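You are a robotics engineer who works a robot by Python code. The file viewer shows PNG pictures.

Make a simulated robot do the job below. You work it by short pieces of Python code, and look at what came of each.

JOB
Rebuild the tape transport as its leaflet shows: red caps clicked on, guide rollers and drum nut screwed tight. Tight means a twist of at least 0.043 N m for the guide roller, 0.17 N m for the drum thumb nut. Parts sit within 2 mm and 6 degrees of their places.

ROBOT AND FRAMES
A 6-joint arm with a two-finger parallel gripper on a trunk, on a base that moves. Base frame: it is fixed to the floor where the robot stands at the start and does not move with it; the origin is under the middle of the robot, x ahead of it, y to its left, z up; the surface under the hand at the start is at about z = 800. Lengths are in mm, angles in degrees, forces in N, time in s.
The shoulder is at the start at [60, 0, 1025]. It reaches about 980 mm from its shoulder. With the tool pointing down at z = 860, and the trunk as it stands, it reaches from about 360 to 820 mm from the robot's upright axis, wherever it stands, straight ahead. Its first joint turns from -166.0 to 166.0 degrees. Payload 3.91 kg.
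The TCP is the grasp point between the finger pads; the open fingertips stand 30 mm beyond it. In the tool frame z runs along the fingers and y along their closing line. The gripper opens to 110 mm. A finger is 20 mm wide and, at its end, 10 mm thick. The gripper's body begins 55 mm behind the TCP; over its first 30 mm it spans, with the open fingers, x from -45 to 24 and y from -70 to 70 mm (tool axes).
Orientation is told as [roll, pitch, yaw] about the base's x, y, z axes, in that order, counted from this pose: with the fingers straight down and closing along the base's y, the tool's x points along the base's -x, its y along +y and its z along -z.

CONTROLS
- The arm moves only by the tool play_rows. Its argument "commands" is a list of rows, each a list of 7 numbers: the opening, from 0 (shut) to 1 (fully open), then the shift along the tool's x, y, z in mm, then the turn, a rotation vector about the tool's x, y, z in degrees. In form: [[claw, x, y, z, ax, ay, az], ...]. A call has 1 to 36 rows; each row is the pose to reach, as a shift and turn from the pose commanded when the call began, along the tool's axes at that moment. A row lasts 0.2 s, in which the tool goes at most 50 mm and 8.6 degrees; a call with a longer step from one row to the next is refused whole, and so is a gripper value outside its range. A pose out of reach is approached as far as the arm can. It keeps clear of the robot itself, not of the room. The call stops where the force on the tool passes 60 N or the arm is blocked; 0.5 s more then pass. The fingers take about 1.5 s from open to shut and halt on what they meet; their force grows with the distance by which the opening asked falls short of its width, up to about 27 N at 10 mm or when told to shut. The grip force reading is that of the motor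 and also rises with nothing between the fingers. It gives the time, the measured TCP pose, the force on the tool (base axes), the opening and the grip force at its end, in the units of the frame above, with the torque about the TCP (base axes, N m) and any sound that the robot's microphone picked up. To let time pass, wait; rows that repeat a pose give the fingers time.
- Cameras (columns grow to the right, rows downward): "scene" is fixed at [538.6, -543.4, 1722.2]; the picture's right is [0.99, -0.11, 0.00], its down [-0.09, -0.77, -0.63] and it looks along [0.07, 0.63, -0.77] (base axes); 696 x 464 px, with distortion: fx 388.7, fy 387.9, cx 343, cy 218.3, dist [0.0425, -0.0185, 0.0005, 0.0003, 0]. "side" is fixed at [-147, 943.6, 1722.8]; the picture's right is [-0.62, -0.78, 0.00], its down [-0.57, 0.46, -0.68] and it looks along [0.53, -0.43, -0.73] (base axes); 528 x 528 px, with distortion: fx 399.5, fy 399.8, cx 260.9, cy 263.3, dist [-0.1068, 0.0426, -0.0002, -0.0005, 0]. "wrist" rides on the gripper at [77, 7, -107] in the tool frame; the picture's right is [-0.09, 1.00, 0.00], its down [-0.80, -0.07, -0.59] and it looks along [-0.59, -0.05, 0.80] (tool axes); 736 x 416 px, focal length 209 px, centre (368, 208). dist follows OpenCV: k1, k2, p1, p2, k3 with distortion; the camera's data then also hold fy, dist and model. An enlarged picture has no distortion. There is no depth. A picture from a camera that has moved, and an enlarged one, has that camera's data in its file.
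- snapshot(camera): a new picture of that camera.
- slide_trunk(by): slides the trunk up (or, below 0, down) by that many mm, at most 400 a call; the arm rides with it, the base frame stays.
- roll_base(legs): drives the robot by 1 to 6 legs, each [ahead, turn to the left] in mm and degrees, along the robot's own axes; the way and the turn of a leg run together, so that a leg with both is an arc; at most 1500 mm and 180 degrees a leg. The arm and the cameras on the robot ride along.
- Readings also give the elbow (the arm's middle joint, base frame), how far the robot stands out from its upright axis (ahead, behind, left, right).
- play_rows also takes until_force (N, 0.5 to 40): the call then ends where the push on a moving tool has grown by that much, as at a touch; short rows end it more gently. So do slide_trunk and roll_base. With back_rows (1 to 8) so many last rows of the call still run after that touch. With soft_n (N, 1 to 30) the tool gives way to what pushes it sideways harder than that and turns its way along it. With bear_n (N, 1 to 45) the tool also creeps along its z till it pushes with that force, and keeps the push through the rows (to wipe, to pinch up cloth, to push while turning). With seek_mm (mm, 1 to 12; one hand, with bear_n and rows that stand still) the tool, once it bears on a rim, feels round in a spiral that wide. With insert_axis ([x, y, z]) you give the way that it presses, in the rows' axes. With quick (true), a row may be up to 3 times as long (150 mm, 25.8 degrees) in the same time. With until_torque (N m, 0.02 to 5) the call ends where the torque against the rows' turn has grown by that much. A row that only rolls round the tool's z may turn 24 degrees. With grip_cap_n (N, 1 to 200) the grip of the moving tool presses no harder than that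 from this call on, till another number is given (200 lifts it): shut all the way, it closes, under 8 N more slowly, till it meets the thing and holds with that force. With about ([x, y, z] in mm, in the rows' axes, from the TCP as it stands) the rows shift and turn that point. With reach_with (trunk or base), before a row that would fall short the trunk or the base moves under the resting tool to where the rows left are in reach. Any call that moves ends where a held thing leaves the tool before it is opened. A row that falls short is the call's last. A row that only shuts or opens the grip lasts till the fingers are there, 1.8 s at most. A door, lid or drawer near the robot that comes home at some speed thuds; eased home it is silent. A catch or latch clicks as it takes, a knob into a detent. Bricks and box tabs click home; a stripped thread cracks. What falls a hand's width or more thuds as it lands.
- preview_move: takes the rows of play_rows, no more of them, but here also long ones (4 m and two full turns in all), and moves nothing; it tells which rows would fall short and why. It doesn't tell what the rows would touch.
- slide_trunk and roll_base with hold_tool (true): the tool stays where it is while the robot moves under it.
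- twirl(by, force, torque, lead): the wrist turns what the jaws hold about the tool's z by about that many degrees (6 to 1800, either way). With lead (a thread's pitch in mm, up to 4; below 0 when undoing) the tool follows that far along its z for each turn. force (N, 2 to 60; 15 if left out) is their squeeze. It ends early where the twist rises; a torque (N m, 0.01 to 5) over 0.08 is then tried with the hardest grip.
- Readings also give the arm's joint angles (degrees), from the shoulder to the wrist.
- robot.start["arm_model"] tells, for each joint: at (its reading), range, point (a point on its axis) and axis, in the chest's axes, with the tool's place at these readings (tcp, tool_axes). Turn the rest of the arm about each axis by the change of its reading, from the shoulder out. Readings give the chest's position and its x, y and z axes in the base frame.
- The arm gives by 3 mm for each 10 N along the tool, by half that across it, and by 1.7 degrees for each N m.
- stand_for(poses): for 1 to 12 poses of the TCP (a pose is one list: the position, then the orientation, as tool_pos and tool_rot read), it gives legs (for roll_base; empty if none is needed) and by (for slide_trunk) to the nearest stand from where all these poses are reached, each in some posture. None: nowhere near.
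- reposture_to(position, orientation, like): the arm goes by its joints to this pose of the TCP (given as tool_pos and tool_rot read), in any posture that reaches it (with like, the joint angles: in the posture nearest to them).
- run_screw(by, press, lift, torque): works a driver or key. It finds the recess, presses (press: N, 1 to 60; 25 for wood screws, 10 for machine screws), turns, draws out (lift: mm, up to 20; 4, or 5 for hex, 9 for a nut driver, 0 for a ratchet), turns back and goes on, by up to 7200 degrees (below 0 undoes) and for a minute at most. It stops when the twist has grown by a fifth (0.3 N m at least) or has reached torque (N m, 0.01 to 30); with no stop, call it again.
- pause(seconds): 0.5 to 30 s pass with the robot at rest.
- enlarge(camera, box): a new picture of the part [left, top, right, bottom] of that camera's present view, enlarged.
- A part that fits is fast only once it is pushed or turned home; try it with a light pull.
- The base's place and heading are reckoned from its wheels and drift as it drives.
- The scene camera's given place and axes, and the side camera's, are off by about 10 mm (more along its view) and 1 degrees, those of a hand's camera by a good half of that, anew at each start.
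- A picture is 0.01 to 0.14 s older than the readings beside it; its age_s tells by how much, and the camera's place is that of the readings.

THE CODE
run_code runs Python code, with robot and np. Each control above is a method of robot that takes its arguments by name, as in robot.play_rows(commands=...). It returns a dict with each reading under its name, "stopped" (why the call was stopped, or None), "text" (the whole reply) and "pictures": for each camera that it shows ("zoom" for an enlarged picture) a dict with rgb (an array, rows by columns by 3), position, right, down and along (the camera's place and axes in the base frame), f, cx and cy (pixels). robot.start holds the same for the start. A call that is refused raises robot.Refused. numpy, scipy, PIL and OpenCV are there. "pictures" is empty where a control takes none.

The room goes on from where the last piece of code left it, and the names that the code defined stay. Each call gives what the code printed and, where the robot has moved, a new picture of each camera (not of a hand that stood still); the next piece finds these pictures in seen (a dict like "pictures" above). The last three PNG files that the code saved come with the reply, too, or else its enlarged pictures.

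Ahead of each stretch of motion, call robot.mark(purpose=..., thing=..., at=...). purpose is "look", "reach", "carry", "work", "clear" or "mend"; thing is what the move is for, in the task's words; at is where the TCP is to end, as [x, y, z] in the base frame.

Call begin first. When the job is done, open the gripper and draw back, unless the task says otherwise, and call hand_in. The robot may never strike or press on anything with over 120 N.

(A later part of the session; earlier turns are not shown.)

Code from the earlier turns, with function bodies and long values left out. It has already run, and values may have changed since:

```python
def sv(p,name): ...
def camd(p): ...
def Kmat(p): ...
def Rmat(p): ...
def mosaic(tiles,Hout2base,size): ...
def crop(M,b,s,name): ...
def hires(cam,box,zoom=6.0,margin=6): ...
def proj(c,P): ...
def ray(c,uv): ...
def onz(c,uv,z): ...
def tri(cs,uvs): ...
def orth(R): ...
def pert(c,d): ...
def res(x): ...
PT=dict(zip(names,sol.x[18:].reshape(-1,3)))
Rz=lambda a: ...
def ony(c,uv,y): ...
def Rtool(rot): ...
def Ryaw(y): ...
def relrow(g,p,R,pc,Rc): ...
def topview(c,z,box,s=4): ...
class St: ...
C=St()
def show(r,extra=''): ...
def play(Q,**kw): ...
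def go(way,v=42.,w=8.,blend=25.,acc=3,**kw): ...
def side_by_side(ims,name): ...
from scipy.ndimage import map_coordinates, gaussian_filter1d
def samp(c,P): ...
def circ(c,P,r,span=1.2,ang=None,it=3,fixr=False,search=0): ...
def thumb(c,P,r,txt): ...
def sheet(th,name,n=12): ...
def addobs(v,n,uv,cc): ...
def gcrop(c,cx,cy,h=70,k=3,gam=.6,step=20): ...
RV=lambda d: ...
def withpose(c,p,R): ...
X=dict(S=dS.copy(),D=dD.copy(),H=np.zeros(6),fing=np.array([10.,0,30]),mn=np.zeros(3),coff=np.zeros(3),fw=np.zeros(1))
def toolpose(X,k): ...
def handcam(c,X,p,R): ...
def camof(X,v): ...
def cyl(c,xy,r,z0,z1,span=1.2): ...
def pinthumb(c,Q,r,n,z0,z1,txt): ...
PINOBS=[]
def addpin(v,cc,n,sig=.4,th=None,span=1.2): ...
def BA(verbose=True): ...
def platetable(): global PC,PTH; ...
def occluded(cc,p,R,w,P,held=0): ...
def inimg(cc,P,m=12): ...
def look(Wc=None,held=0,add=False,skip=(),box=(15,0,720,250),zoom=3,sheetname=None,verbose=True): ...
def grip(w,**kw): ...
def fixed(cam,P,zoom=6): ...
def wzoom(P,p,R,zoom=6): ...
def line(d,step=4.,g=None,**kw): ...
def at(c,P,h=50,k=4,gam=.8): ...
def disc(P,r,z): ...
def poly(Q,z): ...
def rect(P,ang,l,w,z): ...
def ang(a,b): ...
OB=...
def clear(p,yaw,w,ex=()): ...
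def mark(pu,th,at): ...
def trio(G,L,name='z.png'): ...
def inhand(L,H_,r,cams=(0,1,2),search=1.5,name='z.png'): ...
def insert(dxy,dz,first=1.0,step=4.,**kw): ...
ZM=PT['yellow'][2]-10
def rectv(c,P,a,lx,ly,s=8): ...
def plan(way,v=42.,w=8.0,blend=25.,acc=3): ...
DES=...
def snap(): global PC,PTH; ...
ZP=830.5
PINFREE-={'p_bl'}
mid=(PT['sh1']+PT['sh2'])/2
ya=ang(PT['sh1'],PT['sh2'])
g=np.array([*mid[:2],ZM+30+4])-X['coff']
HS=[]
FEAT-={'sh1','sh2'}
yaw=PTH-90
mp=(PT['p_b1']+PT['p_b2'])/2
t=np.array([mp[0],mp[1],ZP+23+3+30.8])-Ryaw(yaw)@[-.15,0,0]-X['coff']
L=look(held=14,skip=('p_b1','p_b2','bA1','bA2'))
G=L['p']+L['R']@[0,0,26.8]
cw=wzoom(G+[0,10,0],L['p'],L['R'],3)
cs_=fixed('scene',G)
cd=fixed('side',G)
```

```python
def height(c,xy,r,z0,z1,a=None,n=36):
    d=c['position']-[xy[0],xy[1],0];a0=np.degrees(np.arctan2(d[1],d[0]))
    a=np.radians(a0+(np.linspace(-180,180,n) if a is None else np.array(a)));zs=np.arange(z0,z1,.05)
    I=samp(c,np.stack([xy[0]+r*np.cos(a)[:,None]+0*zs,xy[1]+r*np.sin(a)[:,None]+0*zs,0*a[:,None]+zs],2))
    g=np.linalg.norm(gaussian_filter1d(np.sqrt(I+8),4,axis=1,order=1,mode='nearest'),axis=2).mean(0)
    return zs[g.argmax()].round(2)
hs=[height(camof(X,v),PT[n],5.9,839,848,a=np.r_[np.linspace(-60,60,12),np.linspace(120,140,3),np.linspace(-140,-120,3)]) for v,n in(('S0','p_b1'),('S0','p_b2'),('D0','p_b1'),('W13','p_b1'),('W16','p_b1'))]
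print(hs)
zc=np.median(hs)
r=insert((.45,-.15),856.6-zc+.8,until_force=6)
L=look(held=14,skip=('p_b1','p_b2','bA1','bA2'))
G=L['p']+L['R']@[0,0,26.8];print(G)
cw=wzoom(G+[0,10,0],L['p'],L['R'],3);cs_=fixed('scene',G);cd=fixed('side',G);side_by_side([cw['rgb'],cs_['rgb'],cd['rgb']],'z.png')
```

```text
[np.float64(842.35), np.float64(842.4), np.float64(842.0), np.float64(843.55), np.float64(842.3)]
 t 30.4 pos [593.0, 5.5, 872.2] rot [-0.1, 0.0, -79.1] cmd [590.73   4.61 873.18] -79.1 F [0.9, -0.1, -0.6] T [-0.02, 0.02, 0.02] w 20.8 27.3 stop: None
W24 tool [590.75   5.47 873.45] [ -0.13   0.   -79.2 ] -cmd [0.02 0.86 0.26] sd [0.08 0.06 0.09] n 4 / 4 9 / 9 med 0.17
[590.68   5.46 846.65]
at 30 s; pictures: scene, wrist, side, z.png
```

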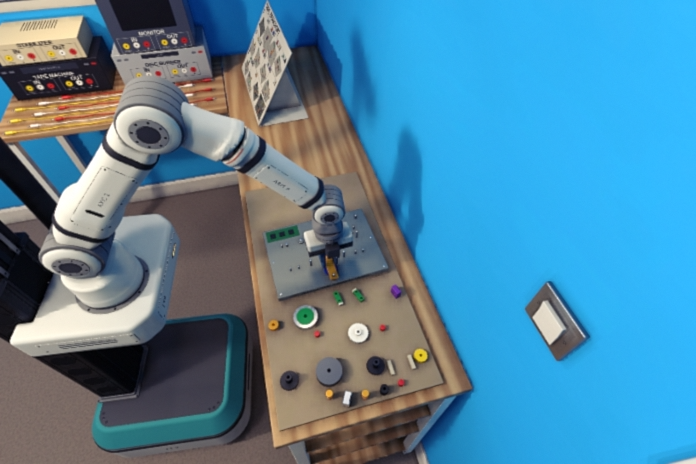

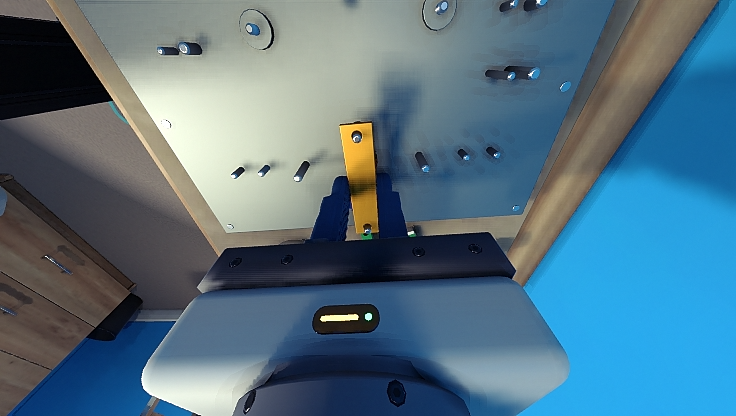

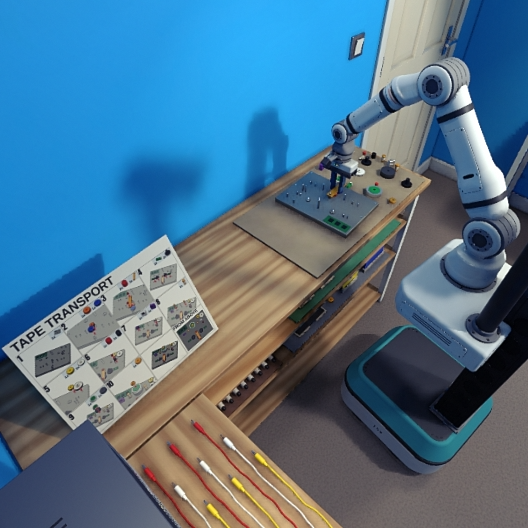

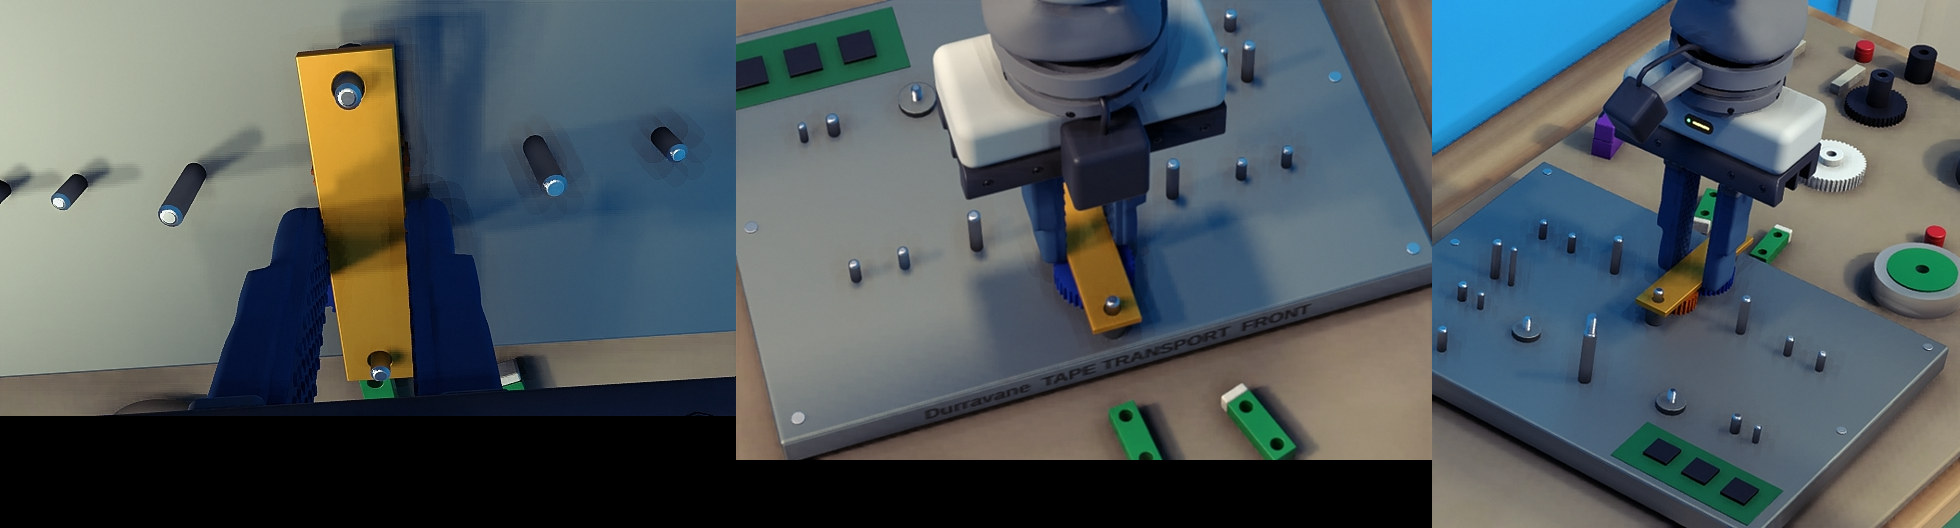

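```python
PINFREE-={'p_b1','p_b2'};OB['strip']=rect(mp,PTH+90,98,22,846.6)
yaw=PTH-90
for n in('capA','capB','capC'):
    print(n,PT[n],[(v,(lambda o:((o[0]-PT[n])@o[2]).round(2))(cyl(camof(X,v),PT[n],6.3,ZM+2,ZM+9)),cyl(camof(X,v),PT[n],6.3,ZM+2,ZM+9)[1].round(2)) for v in('S0','D0','W2','W10') if inimg(camof(X,v),PT[n])],clear([*PT[n][:2],ZM+32],yaw,22,[n]))
mark('clear','brass bridge',[C.p[0],C.p[1],905])
r=grip(30)
g=np.array([*PT['capA'][:2],ZM+32])-X['coff']
mark('reach','red cap',g)
r=go([(C.p[0],C.p[1],915,C.yaw,30),(g[0],g[1],905,yaw,22),(*g,yaw,22)],blend=30)
L=look(sheetname='th.png')
cw,cs_,cd=trio(PT['capA'],L)
print('map in tool',L['R'].T@(PT['capA']-L['p']))
o=circ(cw,PT['capA'],6,search=1.5);print(o,L['R'].T@(o[0]-L['p']))
```

```text
capA [ 543.8  -172.28  819.38] [('S0', np.float64(0.34), np.float64(6.08)), ('D0', np.float64(0.08), np.float64(6.21)), ('W2', np.float64(0.01), np.float64(6.44)), ('W10', np.float64(0.02), np.float64(6.45))] [(8.9, 'udrum'), (51.0, 'white'), (54.3, 'ldrum')]
capB [ 702.74 -174.95  819.  ] [('S0', np.float64(0.43), np.float64(6.08)), ('D0', np.float64(0.02), np.float64(6.21)), ('W2', np.float64(0.19), np.float64(6.35)), ('W10', np.float64(-0.4), np.float64(6.15))] [(15.6, 'white'), (52.2, 'reelBd'), (63.3, 'reelB')]
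capC [ 719.72 -304.28  819.01] [('S0', np.float64(-0.08), np.float64(6.5)), ('D0', np.float64(-0.07), np.float64(6.21)), ('W2', np.float64(-0.07), np.float64(6.21)), ('W10', np.float64(-1.1), np.float64(6.35))] [(5.3, 'pinch'), (11.5, 'blk1'), (17.0, 'blk2')]
 t 30.9 pos [591.7, 6.0, 872.6] rot [-0.1, 0.0, -79.1] cmd [590.73   4.61 873.18] -79.1 F [-0.3, 0.0, 0.7] T [-0.01, -0.02, -0.01] w 29.7 0.0 stop: None
   > mean force: [0.21, -0.11, -0.04]
 t 33.6 pos [545.0, -171.2, 841.6] rot [0.0, -0.1, -79.1] cmd [ 543.16 -172.84  841.35] -79.1 F [1.0, -0.1, 0.4] T [0.02, 0.0, 0.01] w 22.1 0.0 stop: None
W25 tool [ 544.03 -172.32  841.62] [  0.04  -0.13 -79.12] -cmd [0.87 0.52 0.26] sd [0.06 0.06 0.15] n 9 / 9 0 / 0 med 0.24
map in tool [ 0.14 -0.23 22.23]
(array([ 543.89, -171.88,  819.38]), np.float64(6.354526657404468), np.float64(0.02325682634109049), np.float64(0.9583333333333334)) [ 0.51 -0.07 22.23]
at 34 s; pictures: scene, wrist, side, th.png, z.png
```

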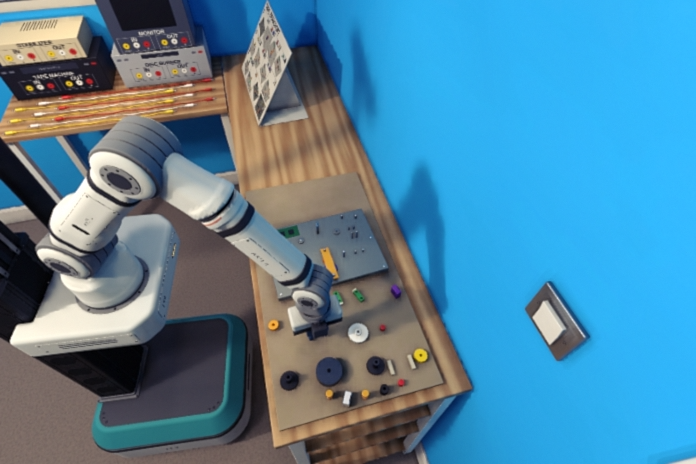

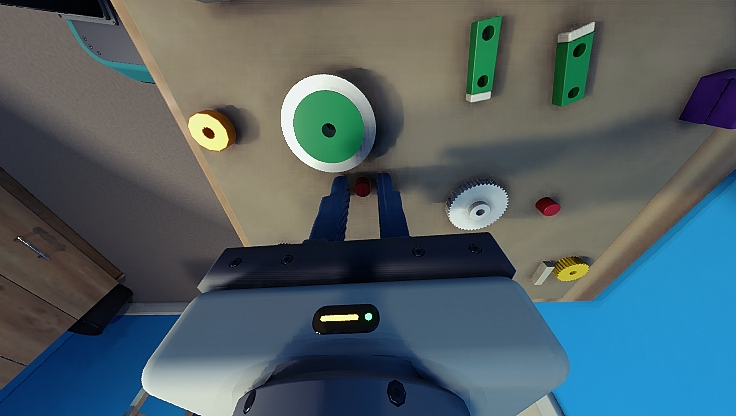

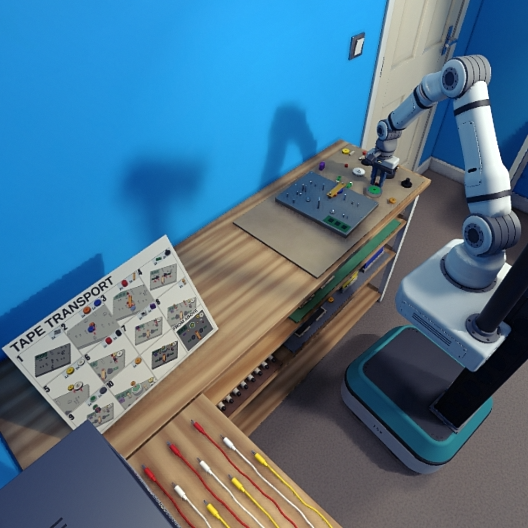

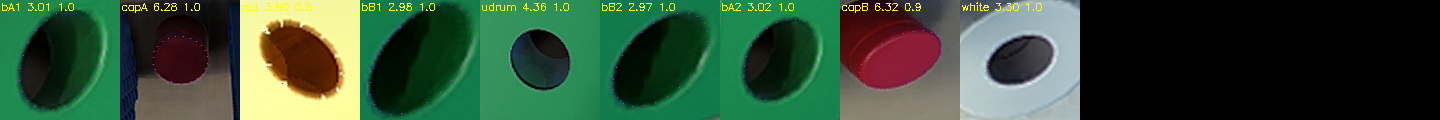

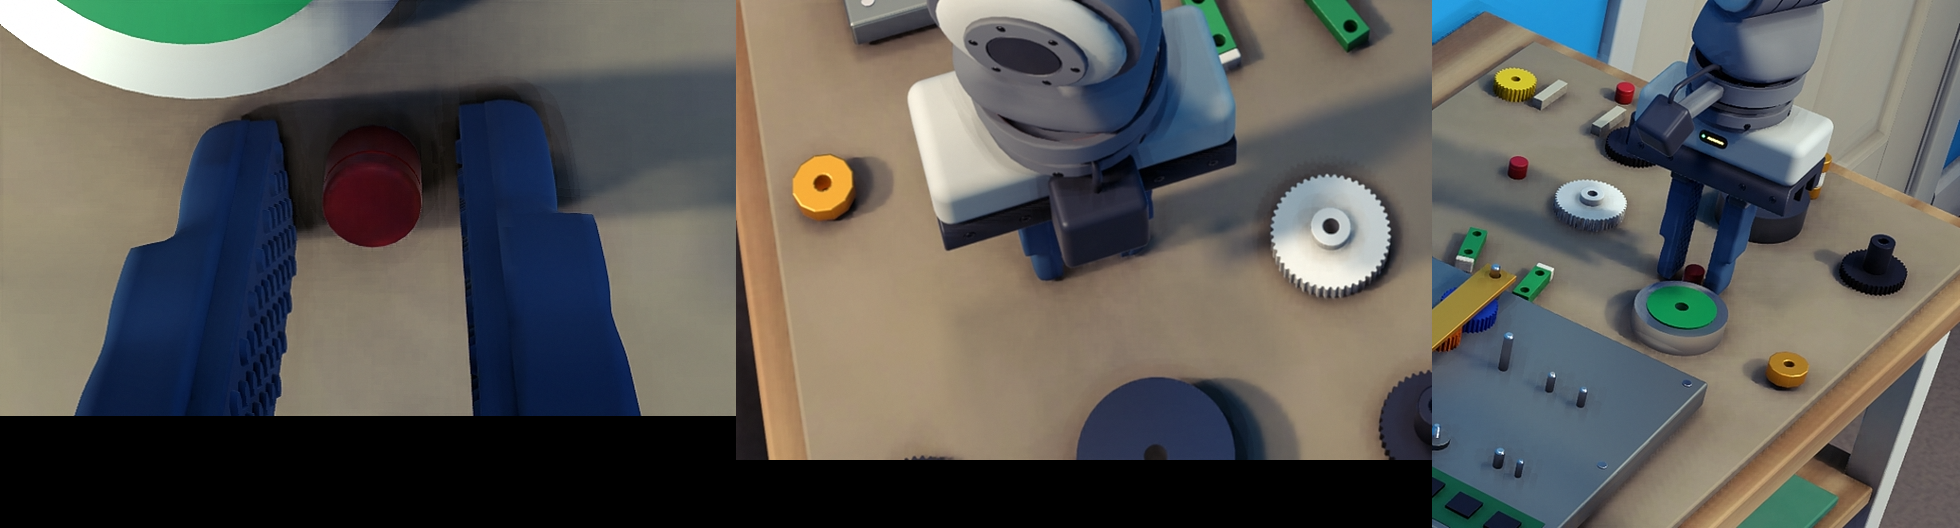

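```python
FEAT-={'capA'};OB.pop('capA');H_=np.array([.3,0,22.3])
r=grip(0)
mark('carry','red cap',[*PT['p_b1'][:2],880])
COFF=np.array([.3,.85,-.6])
t=np.array([*PT['p_b1'][:2],853.3+2.5+11])-Ryaw(yaw)@H_-COFF
r=go([(C.p[0],C.p[1],915,yaw,0),(t[0],t[1],920,yaw,0),(*t,yaw,0)],blend=30)
L=look(held=8)
o=inhand(L,H_,6.3);print('pin',PT['p_b1'])
```

```text
t 34.3 pos [545.1, -171.2, 841.3] rot [0.0, -0.1, -79.1] cmd [ 543.16 -172.84  841.35] -79.1 F [0.0, -0.4, -0.4] T [0.01, 0.0, 0.02] w 12.2 27.0 stop: None
   > mean force: [0.34, -0.19, 0.21]
 t 37.2 pos [582.6, 45.8, 889.1] rot [-0.1, -0.1, -79.1] cmd [582.92  44.31 889.7 ] -79.1 F [1.2, 0.2, -0.2] T [0.01, -0.06, -0.01] w 12.2 26.9 stop: None
W26 tool [582.36  45.51 889.81] [ -0.06  -0.12 -79.14] -cmd [-0.55  1.2   0.11] sd [0.1  0.11 0.17] n 2 / 2 13 / 13 med 0.32
wrist [582.28  45.42 867.51] r 6.33 q 0.75 tool [-0.02 -0.08 22.3 ]
scene [582.54  46.06 867.51] r 6.26 q 0.62 tool [ 0.55  0.3  22.3 ]
side [583.38  45.21 867.51] r 5.79 q 0.50 tool [-0.44  0.96 22.3 ]
pin [583.16  45.46 853.03]
at 37 s; pictures: scene, wrist, side, z.png
```

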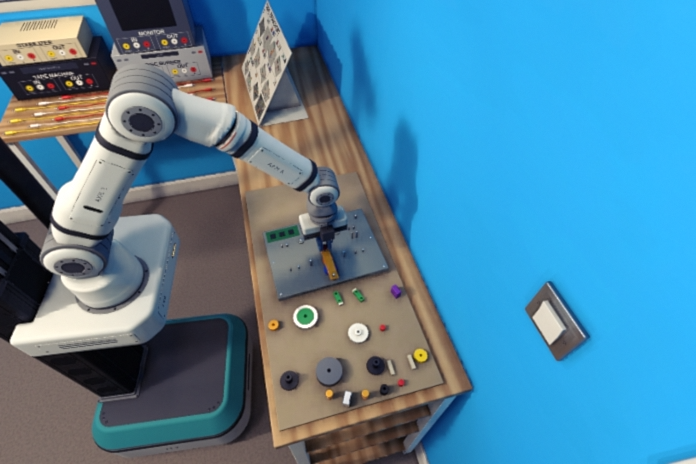

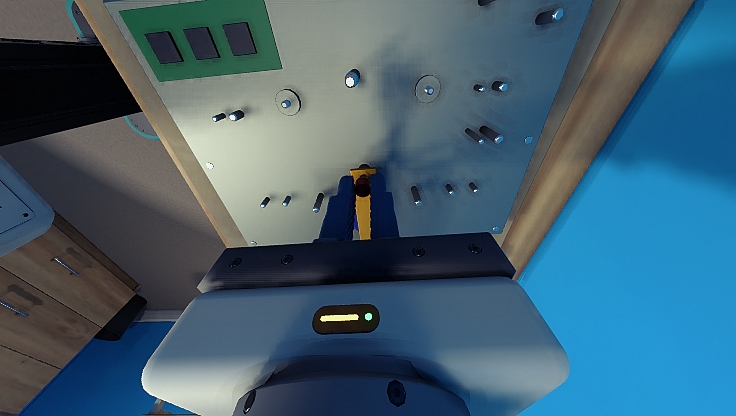

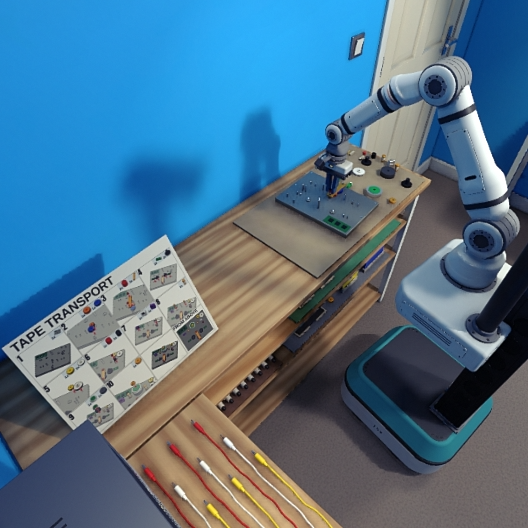

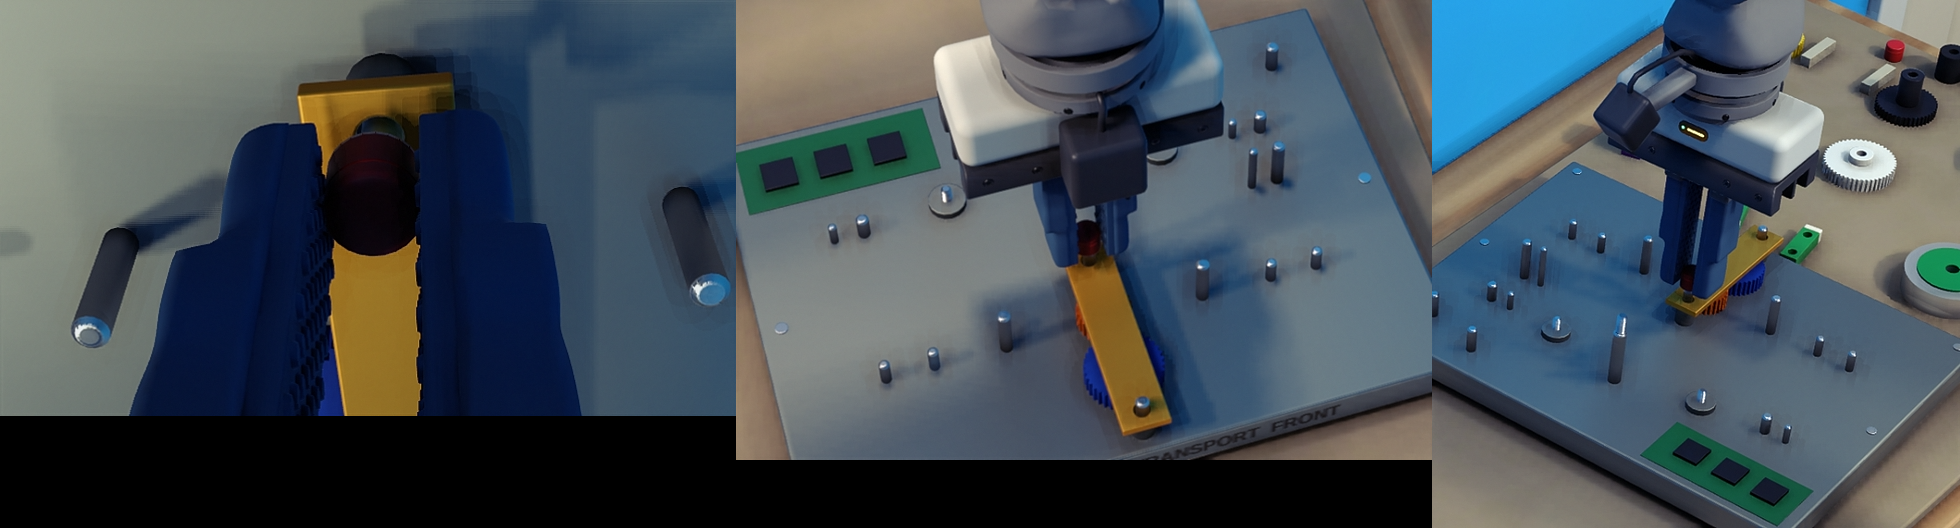

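```python
r=insert((.5,0),15,step=2.5,until_force=25)
L=look(held=8);G=L['p']+L['R']@H_;print(G);_=trio(G,L)
```

```text
t 38.8 pos [584.1, 45.0, 877.8] rot [0.0, -0.1, -79.1] cmd [583.42  44.31 874.7 ] -79.1 F [-1.6, -0.6, 10.8] T [-0.02, 0.05, 0.02] w 12.2 27.0 stop: None
   > heard: snap
W27 tool [582.9   45.02 879.41] [  0.07  -0.07 -79.14] -cmd [-0.51  0.7   4.71] sd [0.08 0.09 0.15] n 2 / 2 13 / 13 med 0.2
[582.88  45.29 857.11]
at 39 s; pictures: scene, wrist, side, z.png
```

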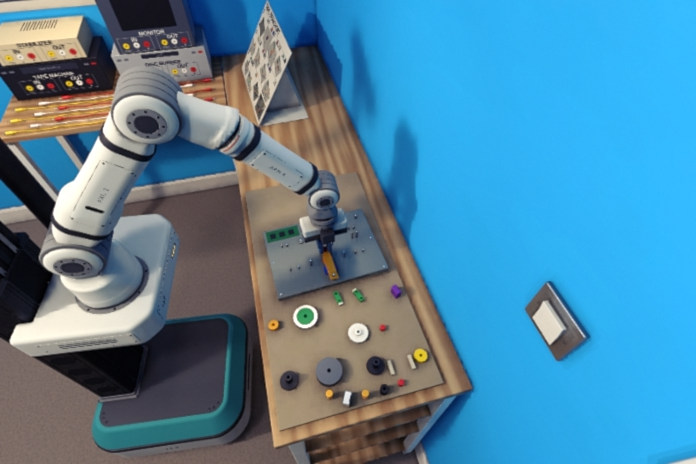

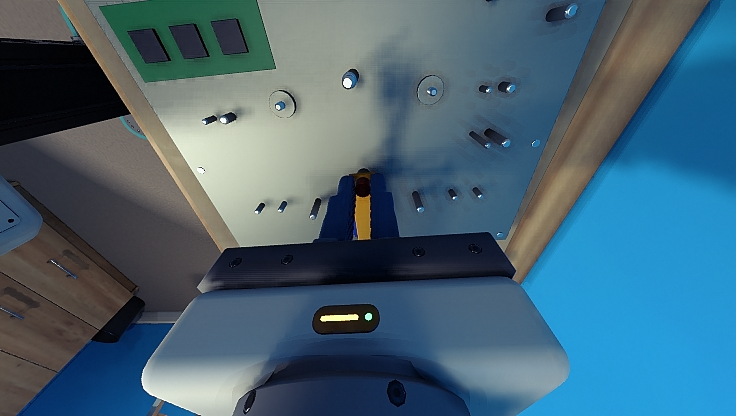

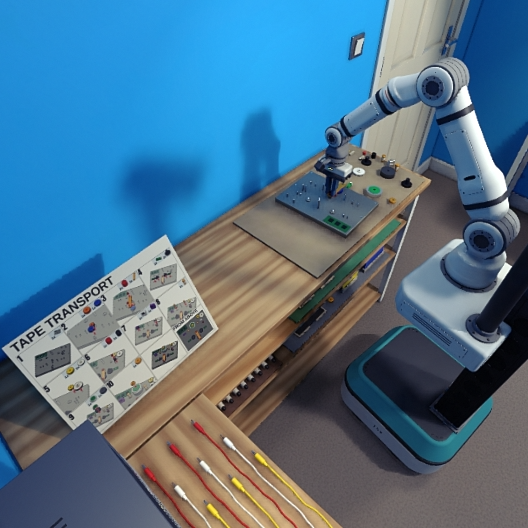

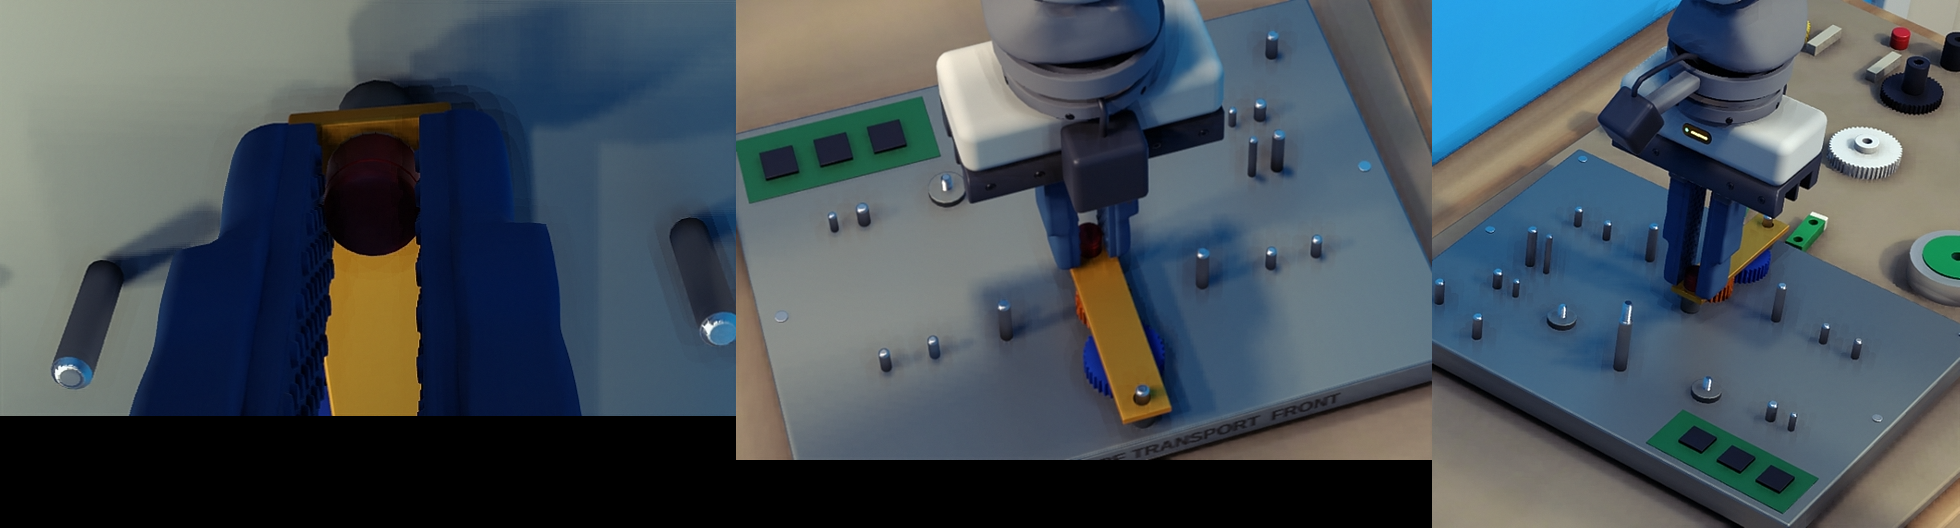

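```python
mark('work','red cap',C.p+[0,0,6.5])
r=line([0,0,6.5],step=3.5)
L=look(held=8);print(L['p']+L['R']@H_)
```

```text
t 39.5 pos [584.2, 45.0, 877.9] rot [-0.2, -0.1, -79.1] cmd [583.42  44.31 881.2 ] -79.1 F [-0.3, 0.0, -6.8] T [-0.01, -0.02, 0.0] w 12.2 27.2 stop: None
W28 tool [583.28  45.1  878.89] [ -0.16  -0.09 -79.11] -cmd [-0.13  0.79 -2.31] sd [0.08 0.09 0.15] n 2 / 2 13 / 13 med 0.18
[583.17  45.35 856.59]
at 40 s; pictures: scene, wrist, side, 307_zoom.png, 308_zoom.png, 309_zoom.png
```

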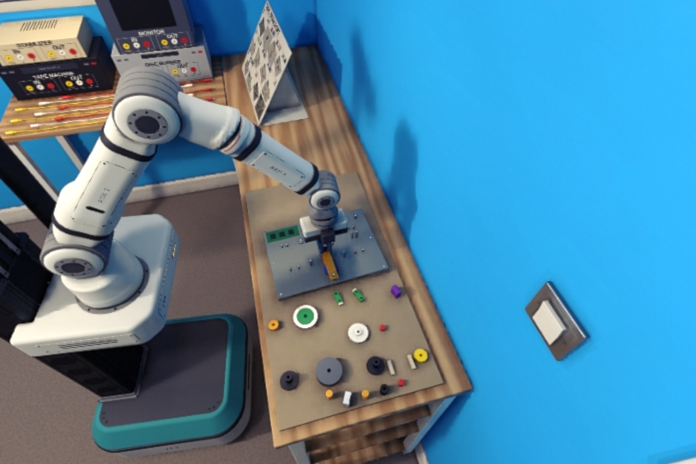

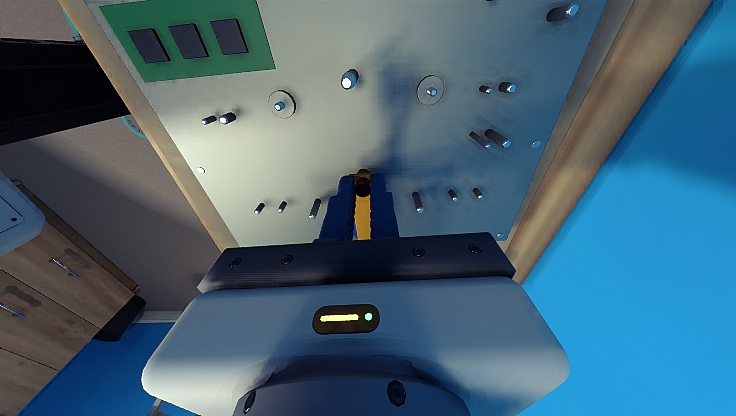

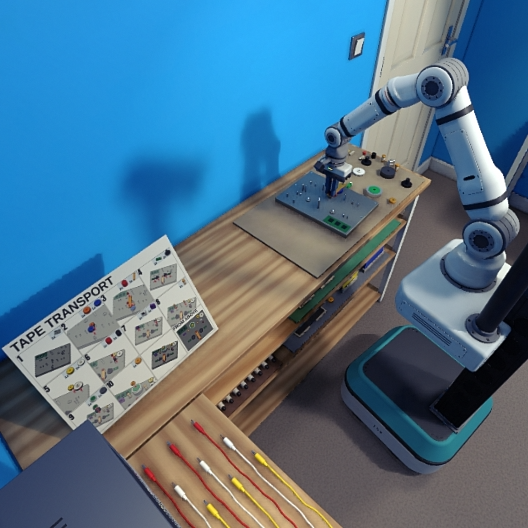

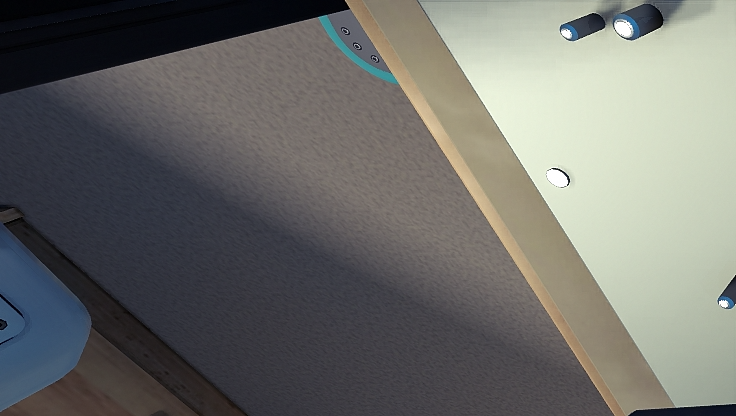

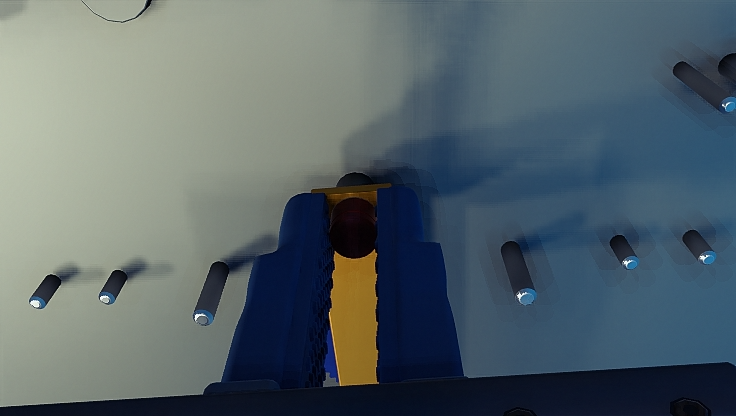

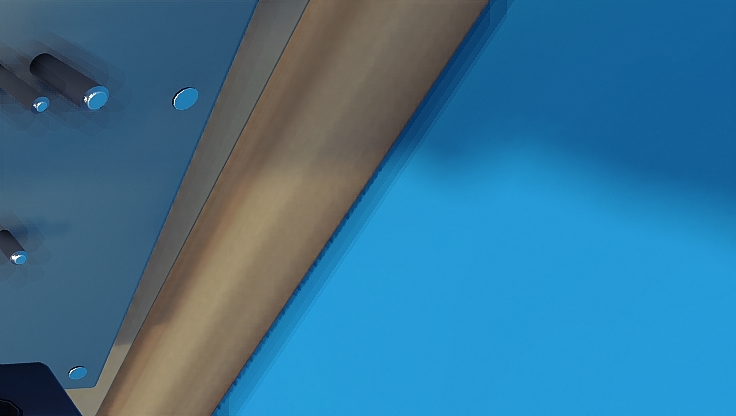

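```python
OB['cap1']=disc(PT['p_b1'],6.3,857.3)
mark('clear','red cap',[C.p[0],C.p[1],915])
r=grip(22)
g=np.array([*PT['capB'][:2],ZM+32.3])-X['coff']
mark('reach','red cap',g)
r=go([(C.p[0],C.p[1],922,C.yaw,22),(g[0],g[1],905,yaw,22),(*g,yaw,22)],blend=30)
L=look()
cw,cs_,cd=trio(PT['capB'],L)
print('map in tool',L['R'].T@(PT['capB']-L['p']))
o=circ(cw,[*PT['capB'][:2],819.1],6.3,search=1.5);print(o,L['R'].T@(o[0]-L['p']))
```

```text
t 41.1 pos [584.4, 45.0, 877.6] rot [-0.1, -0.1, -79.1] cmd [583.42  44.31 881.2 ] -79.1 F [-0.5, 0.6, 0.8] T [-0.02, -0.01, 0.0] w 22.2 0.1 stop: None
   > mean force: [-0.1, 0.11, 0.2]
 t 44.3 pos [702.0, -174.2, 842.2] rot [-0.1, -0.1, -79.1] cmd [ 702.1  -175.52  841.65] -79.1 F [-0.1, -0.6, 0.2] T [-0.01, 0.0, 0.0] w 22.2 0.0 stop: None
W29 tool [ 702.4  -174.49  841.17] [ -0.03  -0.05 -79.1 ] -cmd [ 0.29  1.03 -0.49] sd [0.06 0.08 0.17] n 5 / 5 0 / 0 med 0.25
map in tool [-0.5   0.26 22.16]
(array([ 702.74, -174.63,  819.1 ]), np.float64(6.337882704691763), np.float64(0.04505592024304894), np.float64(0.8472222222222222)) [-0.19  0.32 22.07]
at 44 s; pictures: scene, wrist, side, z.png
```

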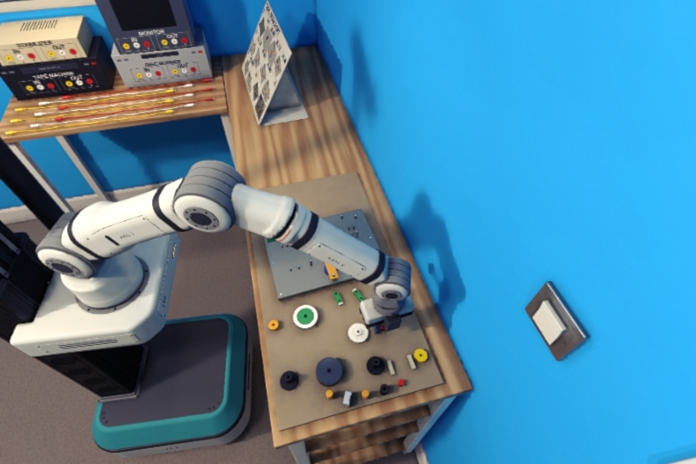

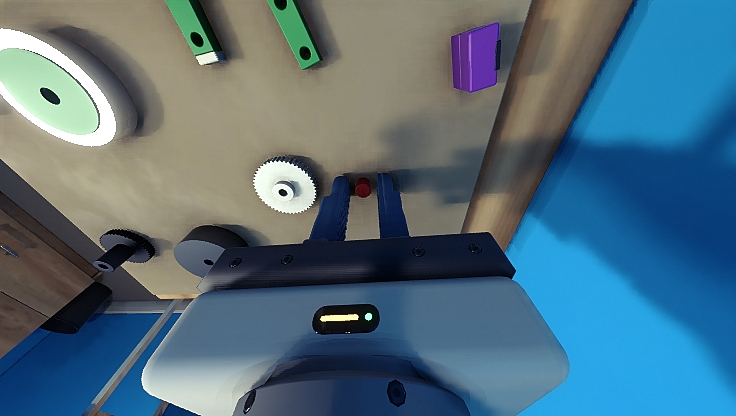

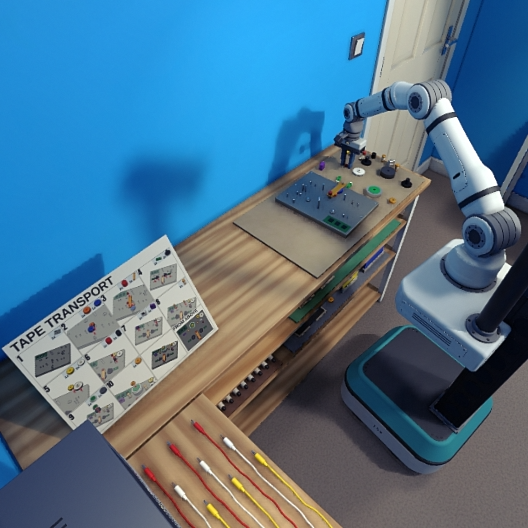

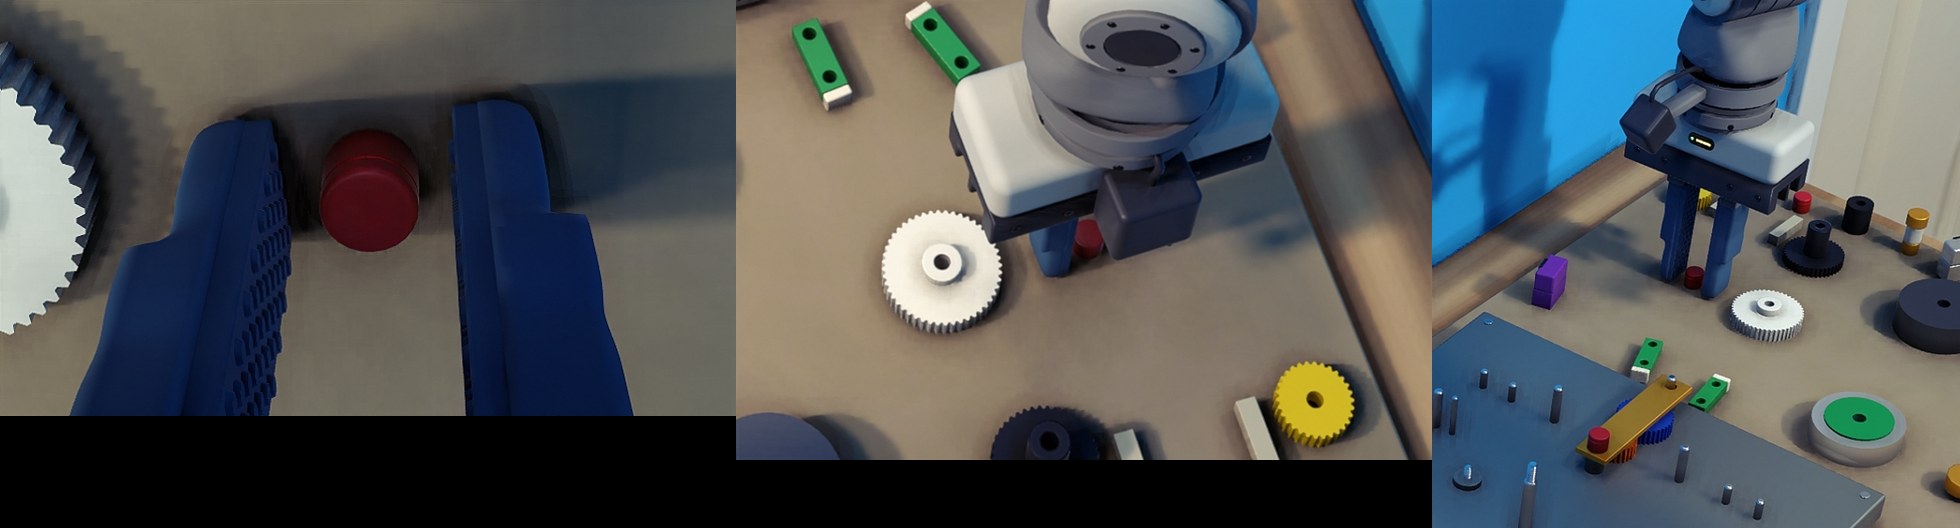

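```python
FEAT-={'capB'};OB.pop('capB');H_=np.array([-.4,0,22.1])
r=grip(2)
mark('carry','red cap',[*PT['p_b2'][:2],880])
COFF=np.array([.2,.85,-.3])
t=np.array([*PT['p_b2'][:2],853.3+2.5+11])-Ryaw(yaw)@H_-COFF
r=go([(C.p[0],C.p[1],912,yaw,2),(t[0],t[1],918,yaw,2),(*t,yaw,2)],blend=30)
L=look(held=8,skip=('bA1','bA2'))
o=inhand(L,H_,6.3);print('pin',PT['p_b2'],'model',L['p']+L['R']@H_)
```

```text
t 45.0 pos [701.7, -174.7, 841.6] rot [-0.1, -0.1, -79.1] cmd [ 702.1  -175.52  841.65] -79.1 F [-1.2, 1.0, -0.5] T [0.0, 0.02, 0.02] w 12.0 26.8 stop: None
   > mean force: [0.07, -0.4, 0.22]
 t 47.7 pos [599.2, -34.4, 889.7] rot [-0.1, -0.1, -79.1] cmd [598.46 -35.57 889.2 ] -79.1 F [0.1, 0.4, -0.2] T [0.01, -0.04, -0.04] w 12.0 26.5 stop: None
W30 tool [598.18 -34.32 889.1 ] [ -0.14  -0.01 -79.11] -cmd [-0.28  1.25 -0.1 ] sd [0.12 0.08 0.09] n 6 / 6 6 / 6 med 0.23
wrist [598.26 -35.3  867.  ] r 6.04 q 0.69 tool [-0.97 -0.05 22.1 ]
scene [600.27 -35.49 867.  ] r 5.72 q 0.61 tool [-1.54  1.88 22.1 ]
side [598.02 -34.48 867.  ] r 6.45 q 0.71 tool [-0.12 -0.13 22.1 ]
pin [598.73 -35.11 852.54] model [598.2  -34.73 867.  ]
at 48 s; pictures: scene, wrist, side, z.png
```

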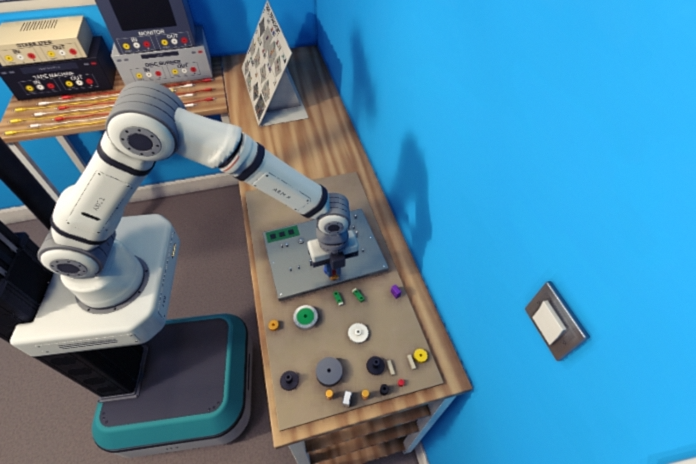

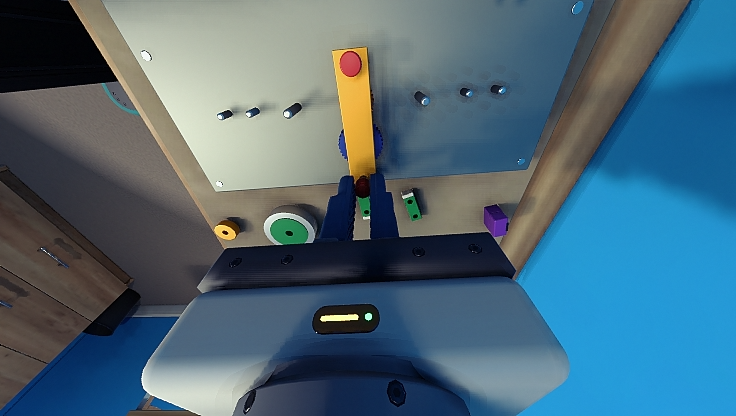

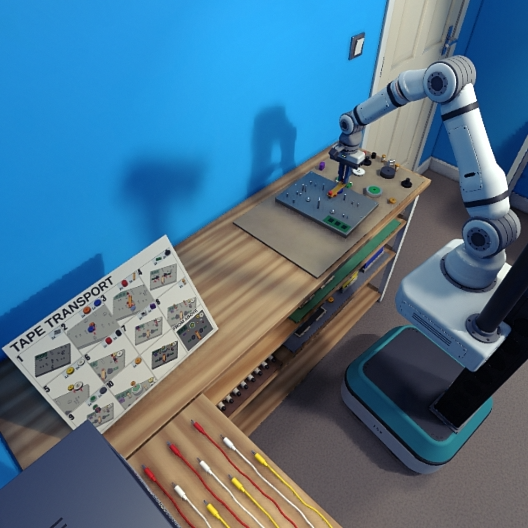

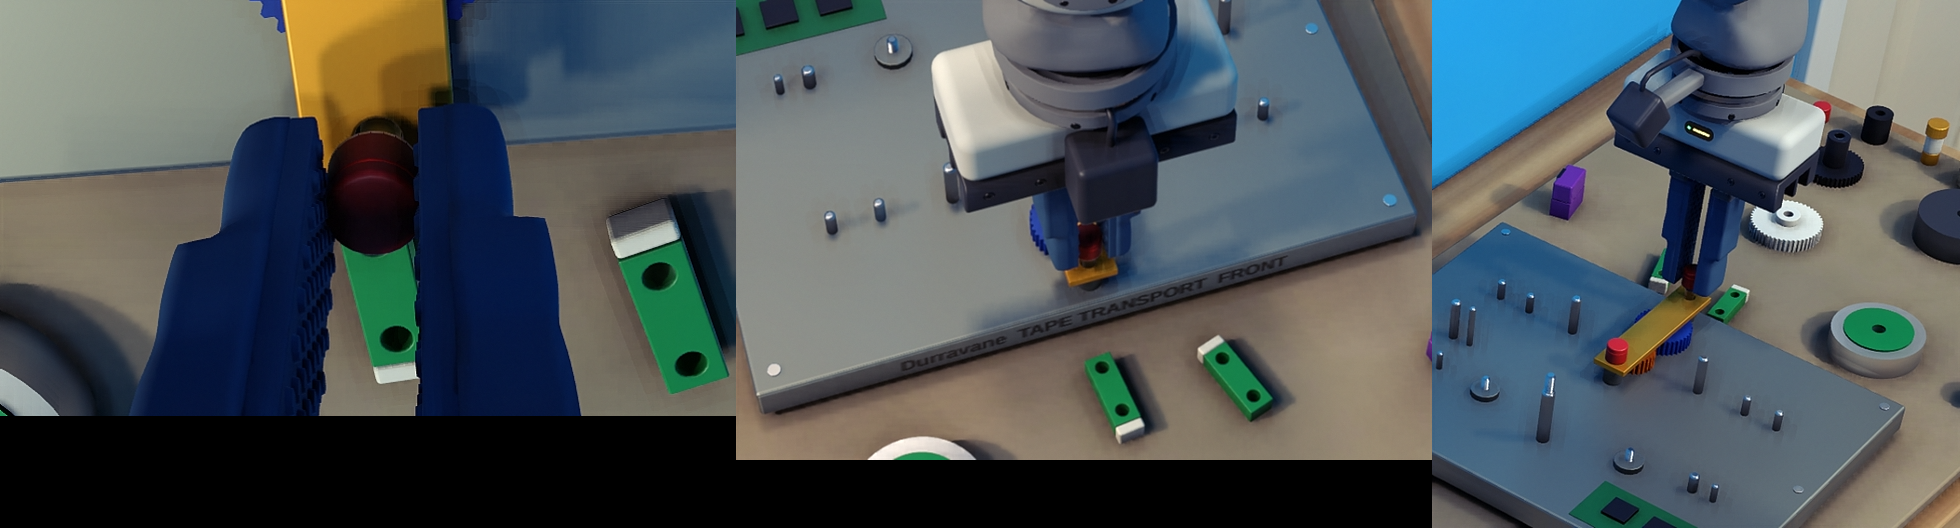

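```python
r=insert((.35,0),14.6,step=2.5,until_force=25)
if 'snap' in r['text'] and not r['stopped']:
    mark('work','red cap',C.p+[0,0,5.8])
    r=line([0,0,5.8],step=3.5)
L=look(held=8,skip=('bA1','bA2'));G=L['p']+L['R']@H_;print(G);_=trio(G,L)
```

```text
t 49.4 pos [598.7, -34.1, 878.8] rot [0.0, -0.1, -79.1] cmd [598.81 -35.57 874.6 ] -79.1 F [-2.3, 0.4, 9.8] T [0.0, 0.03, 0.0] w 12.0 26.9 stop: None
   > heard: snap
 t 49.9 pos [598.7, -34.0, 878.8] rot [-0.1, -0.1, -79.0] cmd [598.81 -35.57 880.4 ] -79.1 F [-0.7, 0.1, -1.0] T [0.01, 0.02, 0.03] w 11.8 27.0 stop: None
W31 tool [598.69 -34.32 879.27] [ -0.1   -0.06 -79.08] -cmd [-0.11  1.25 -1.13] sd [0.11 0.07 0.08] n 5 / 5 6 / 6 med 0.34
[598.74 -34.74 857.17]
at 50 s; pictures: scene, wrist, side, z.png
```

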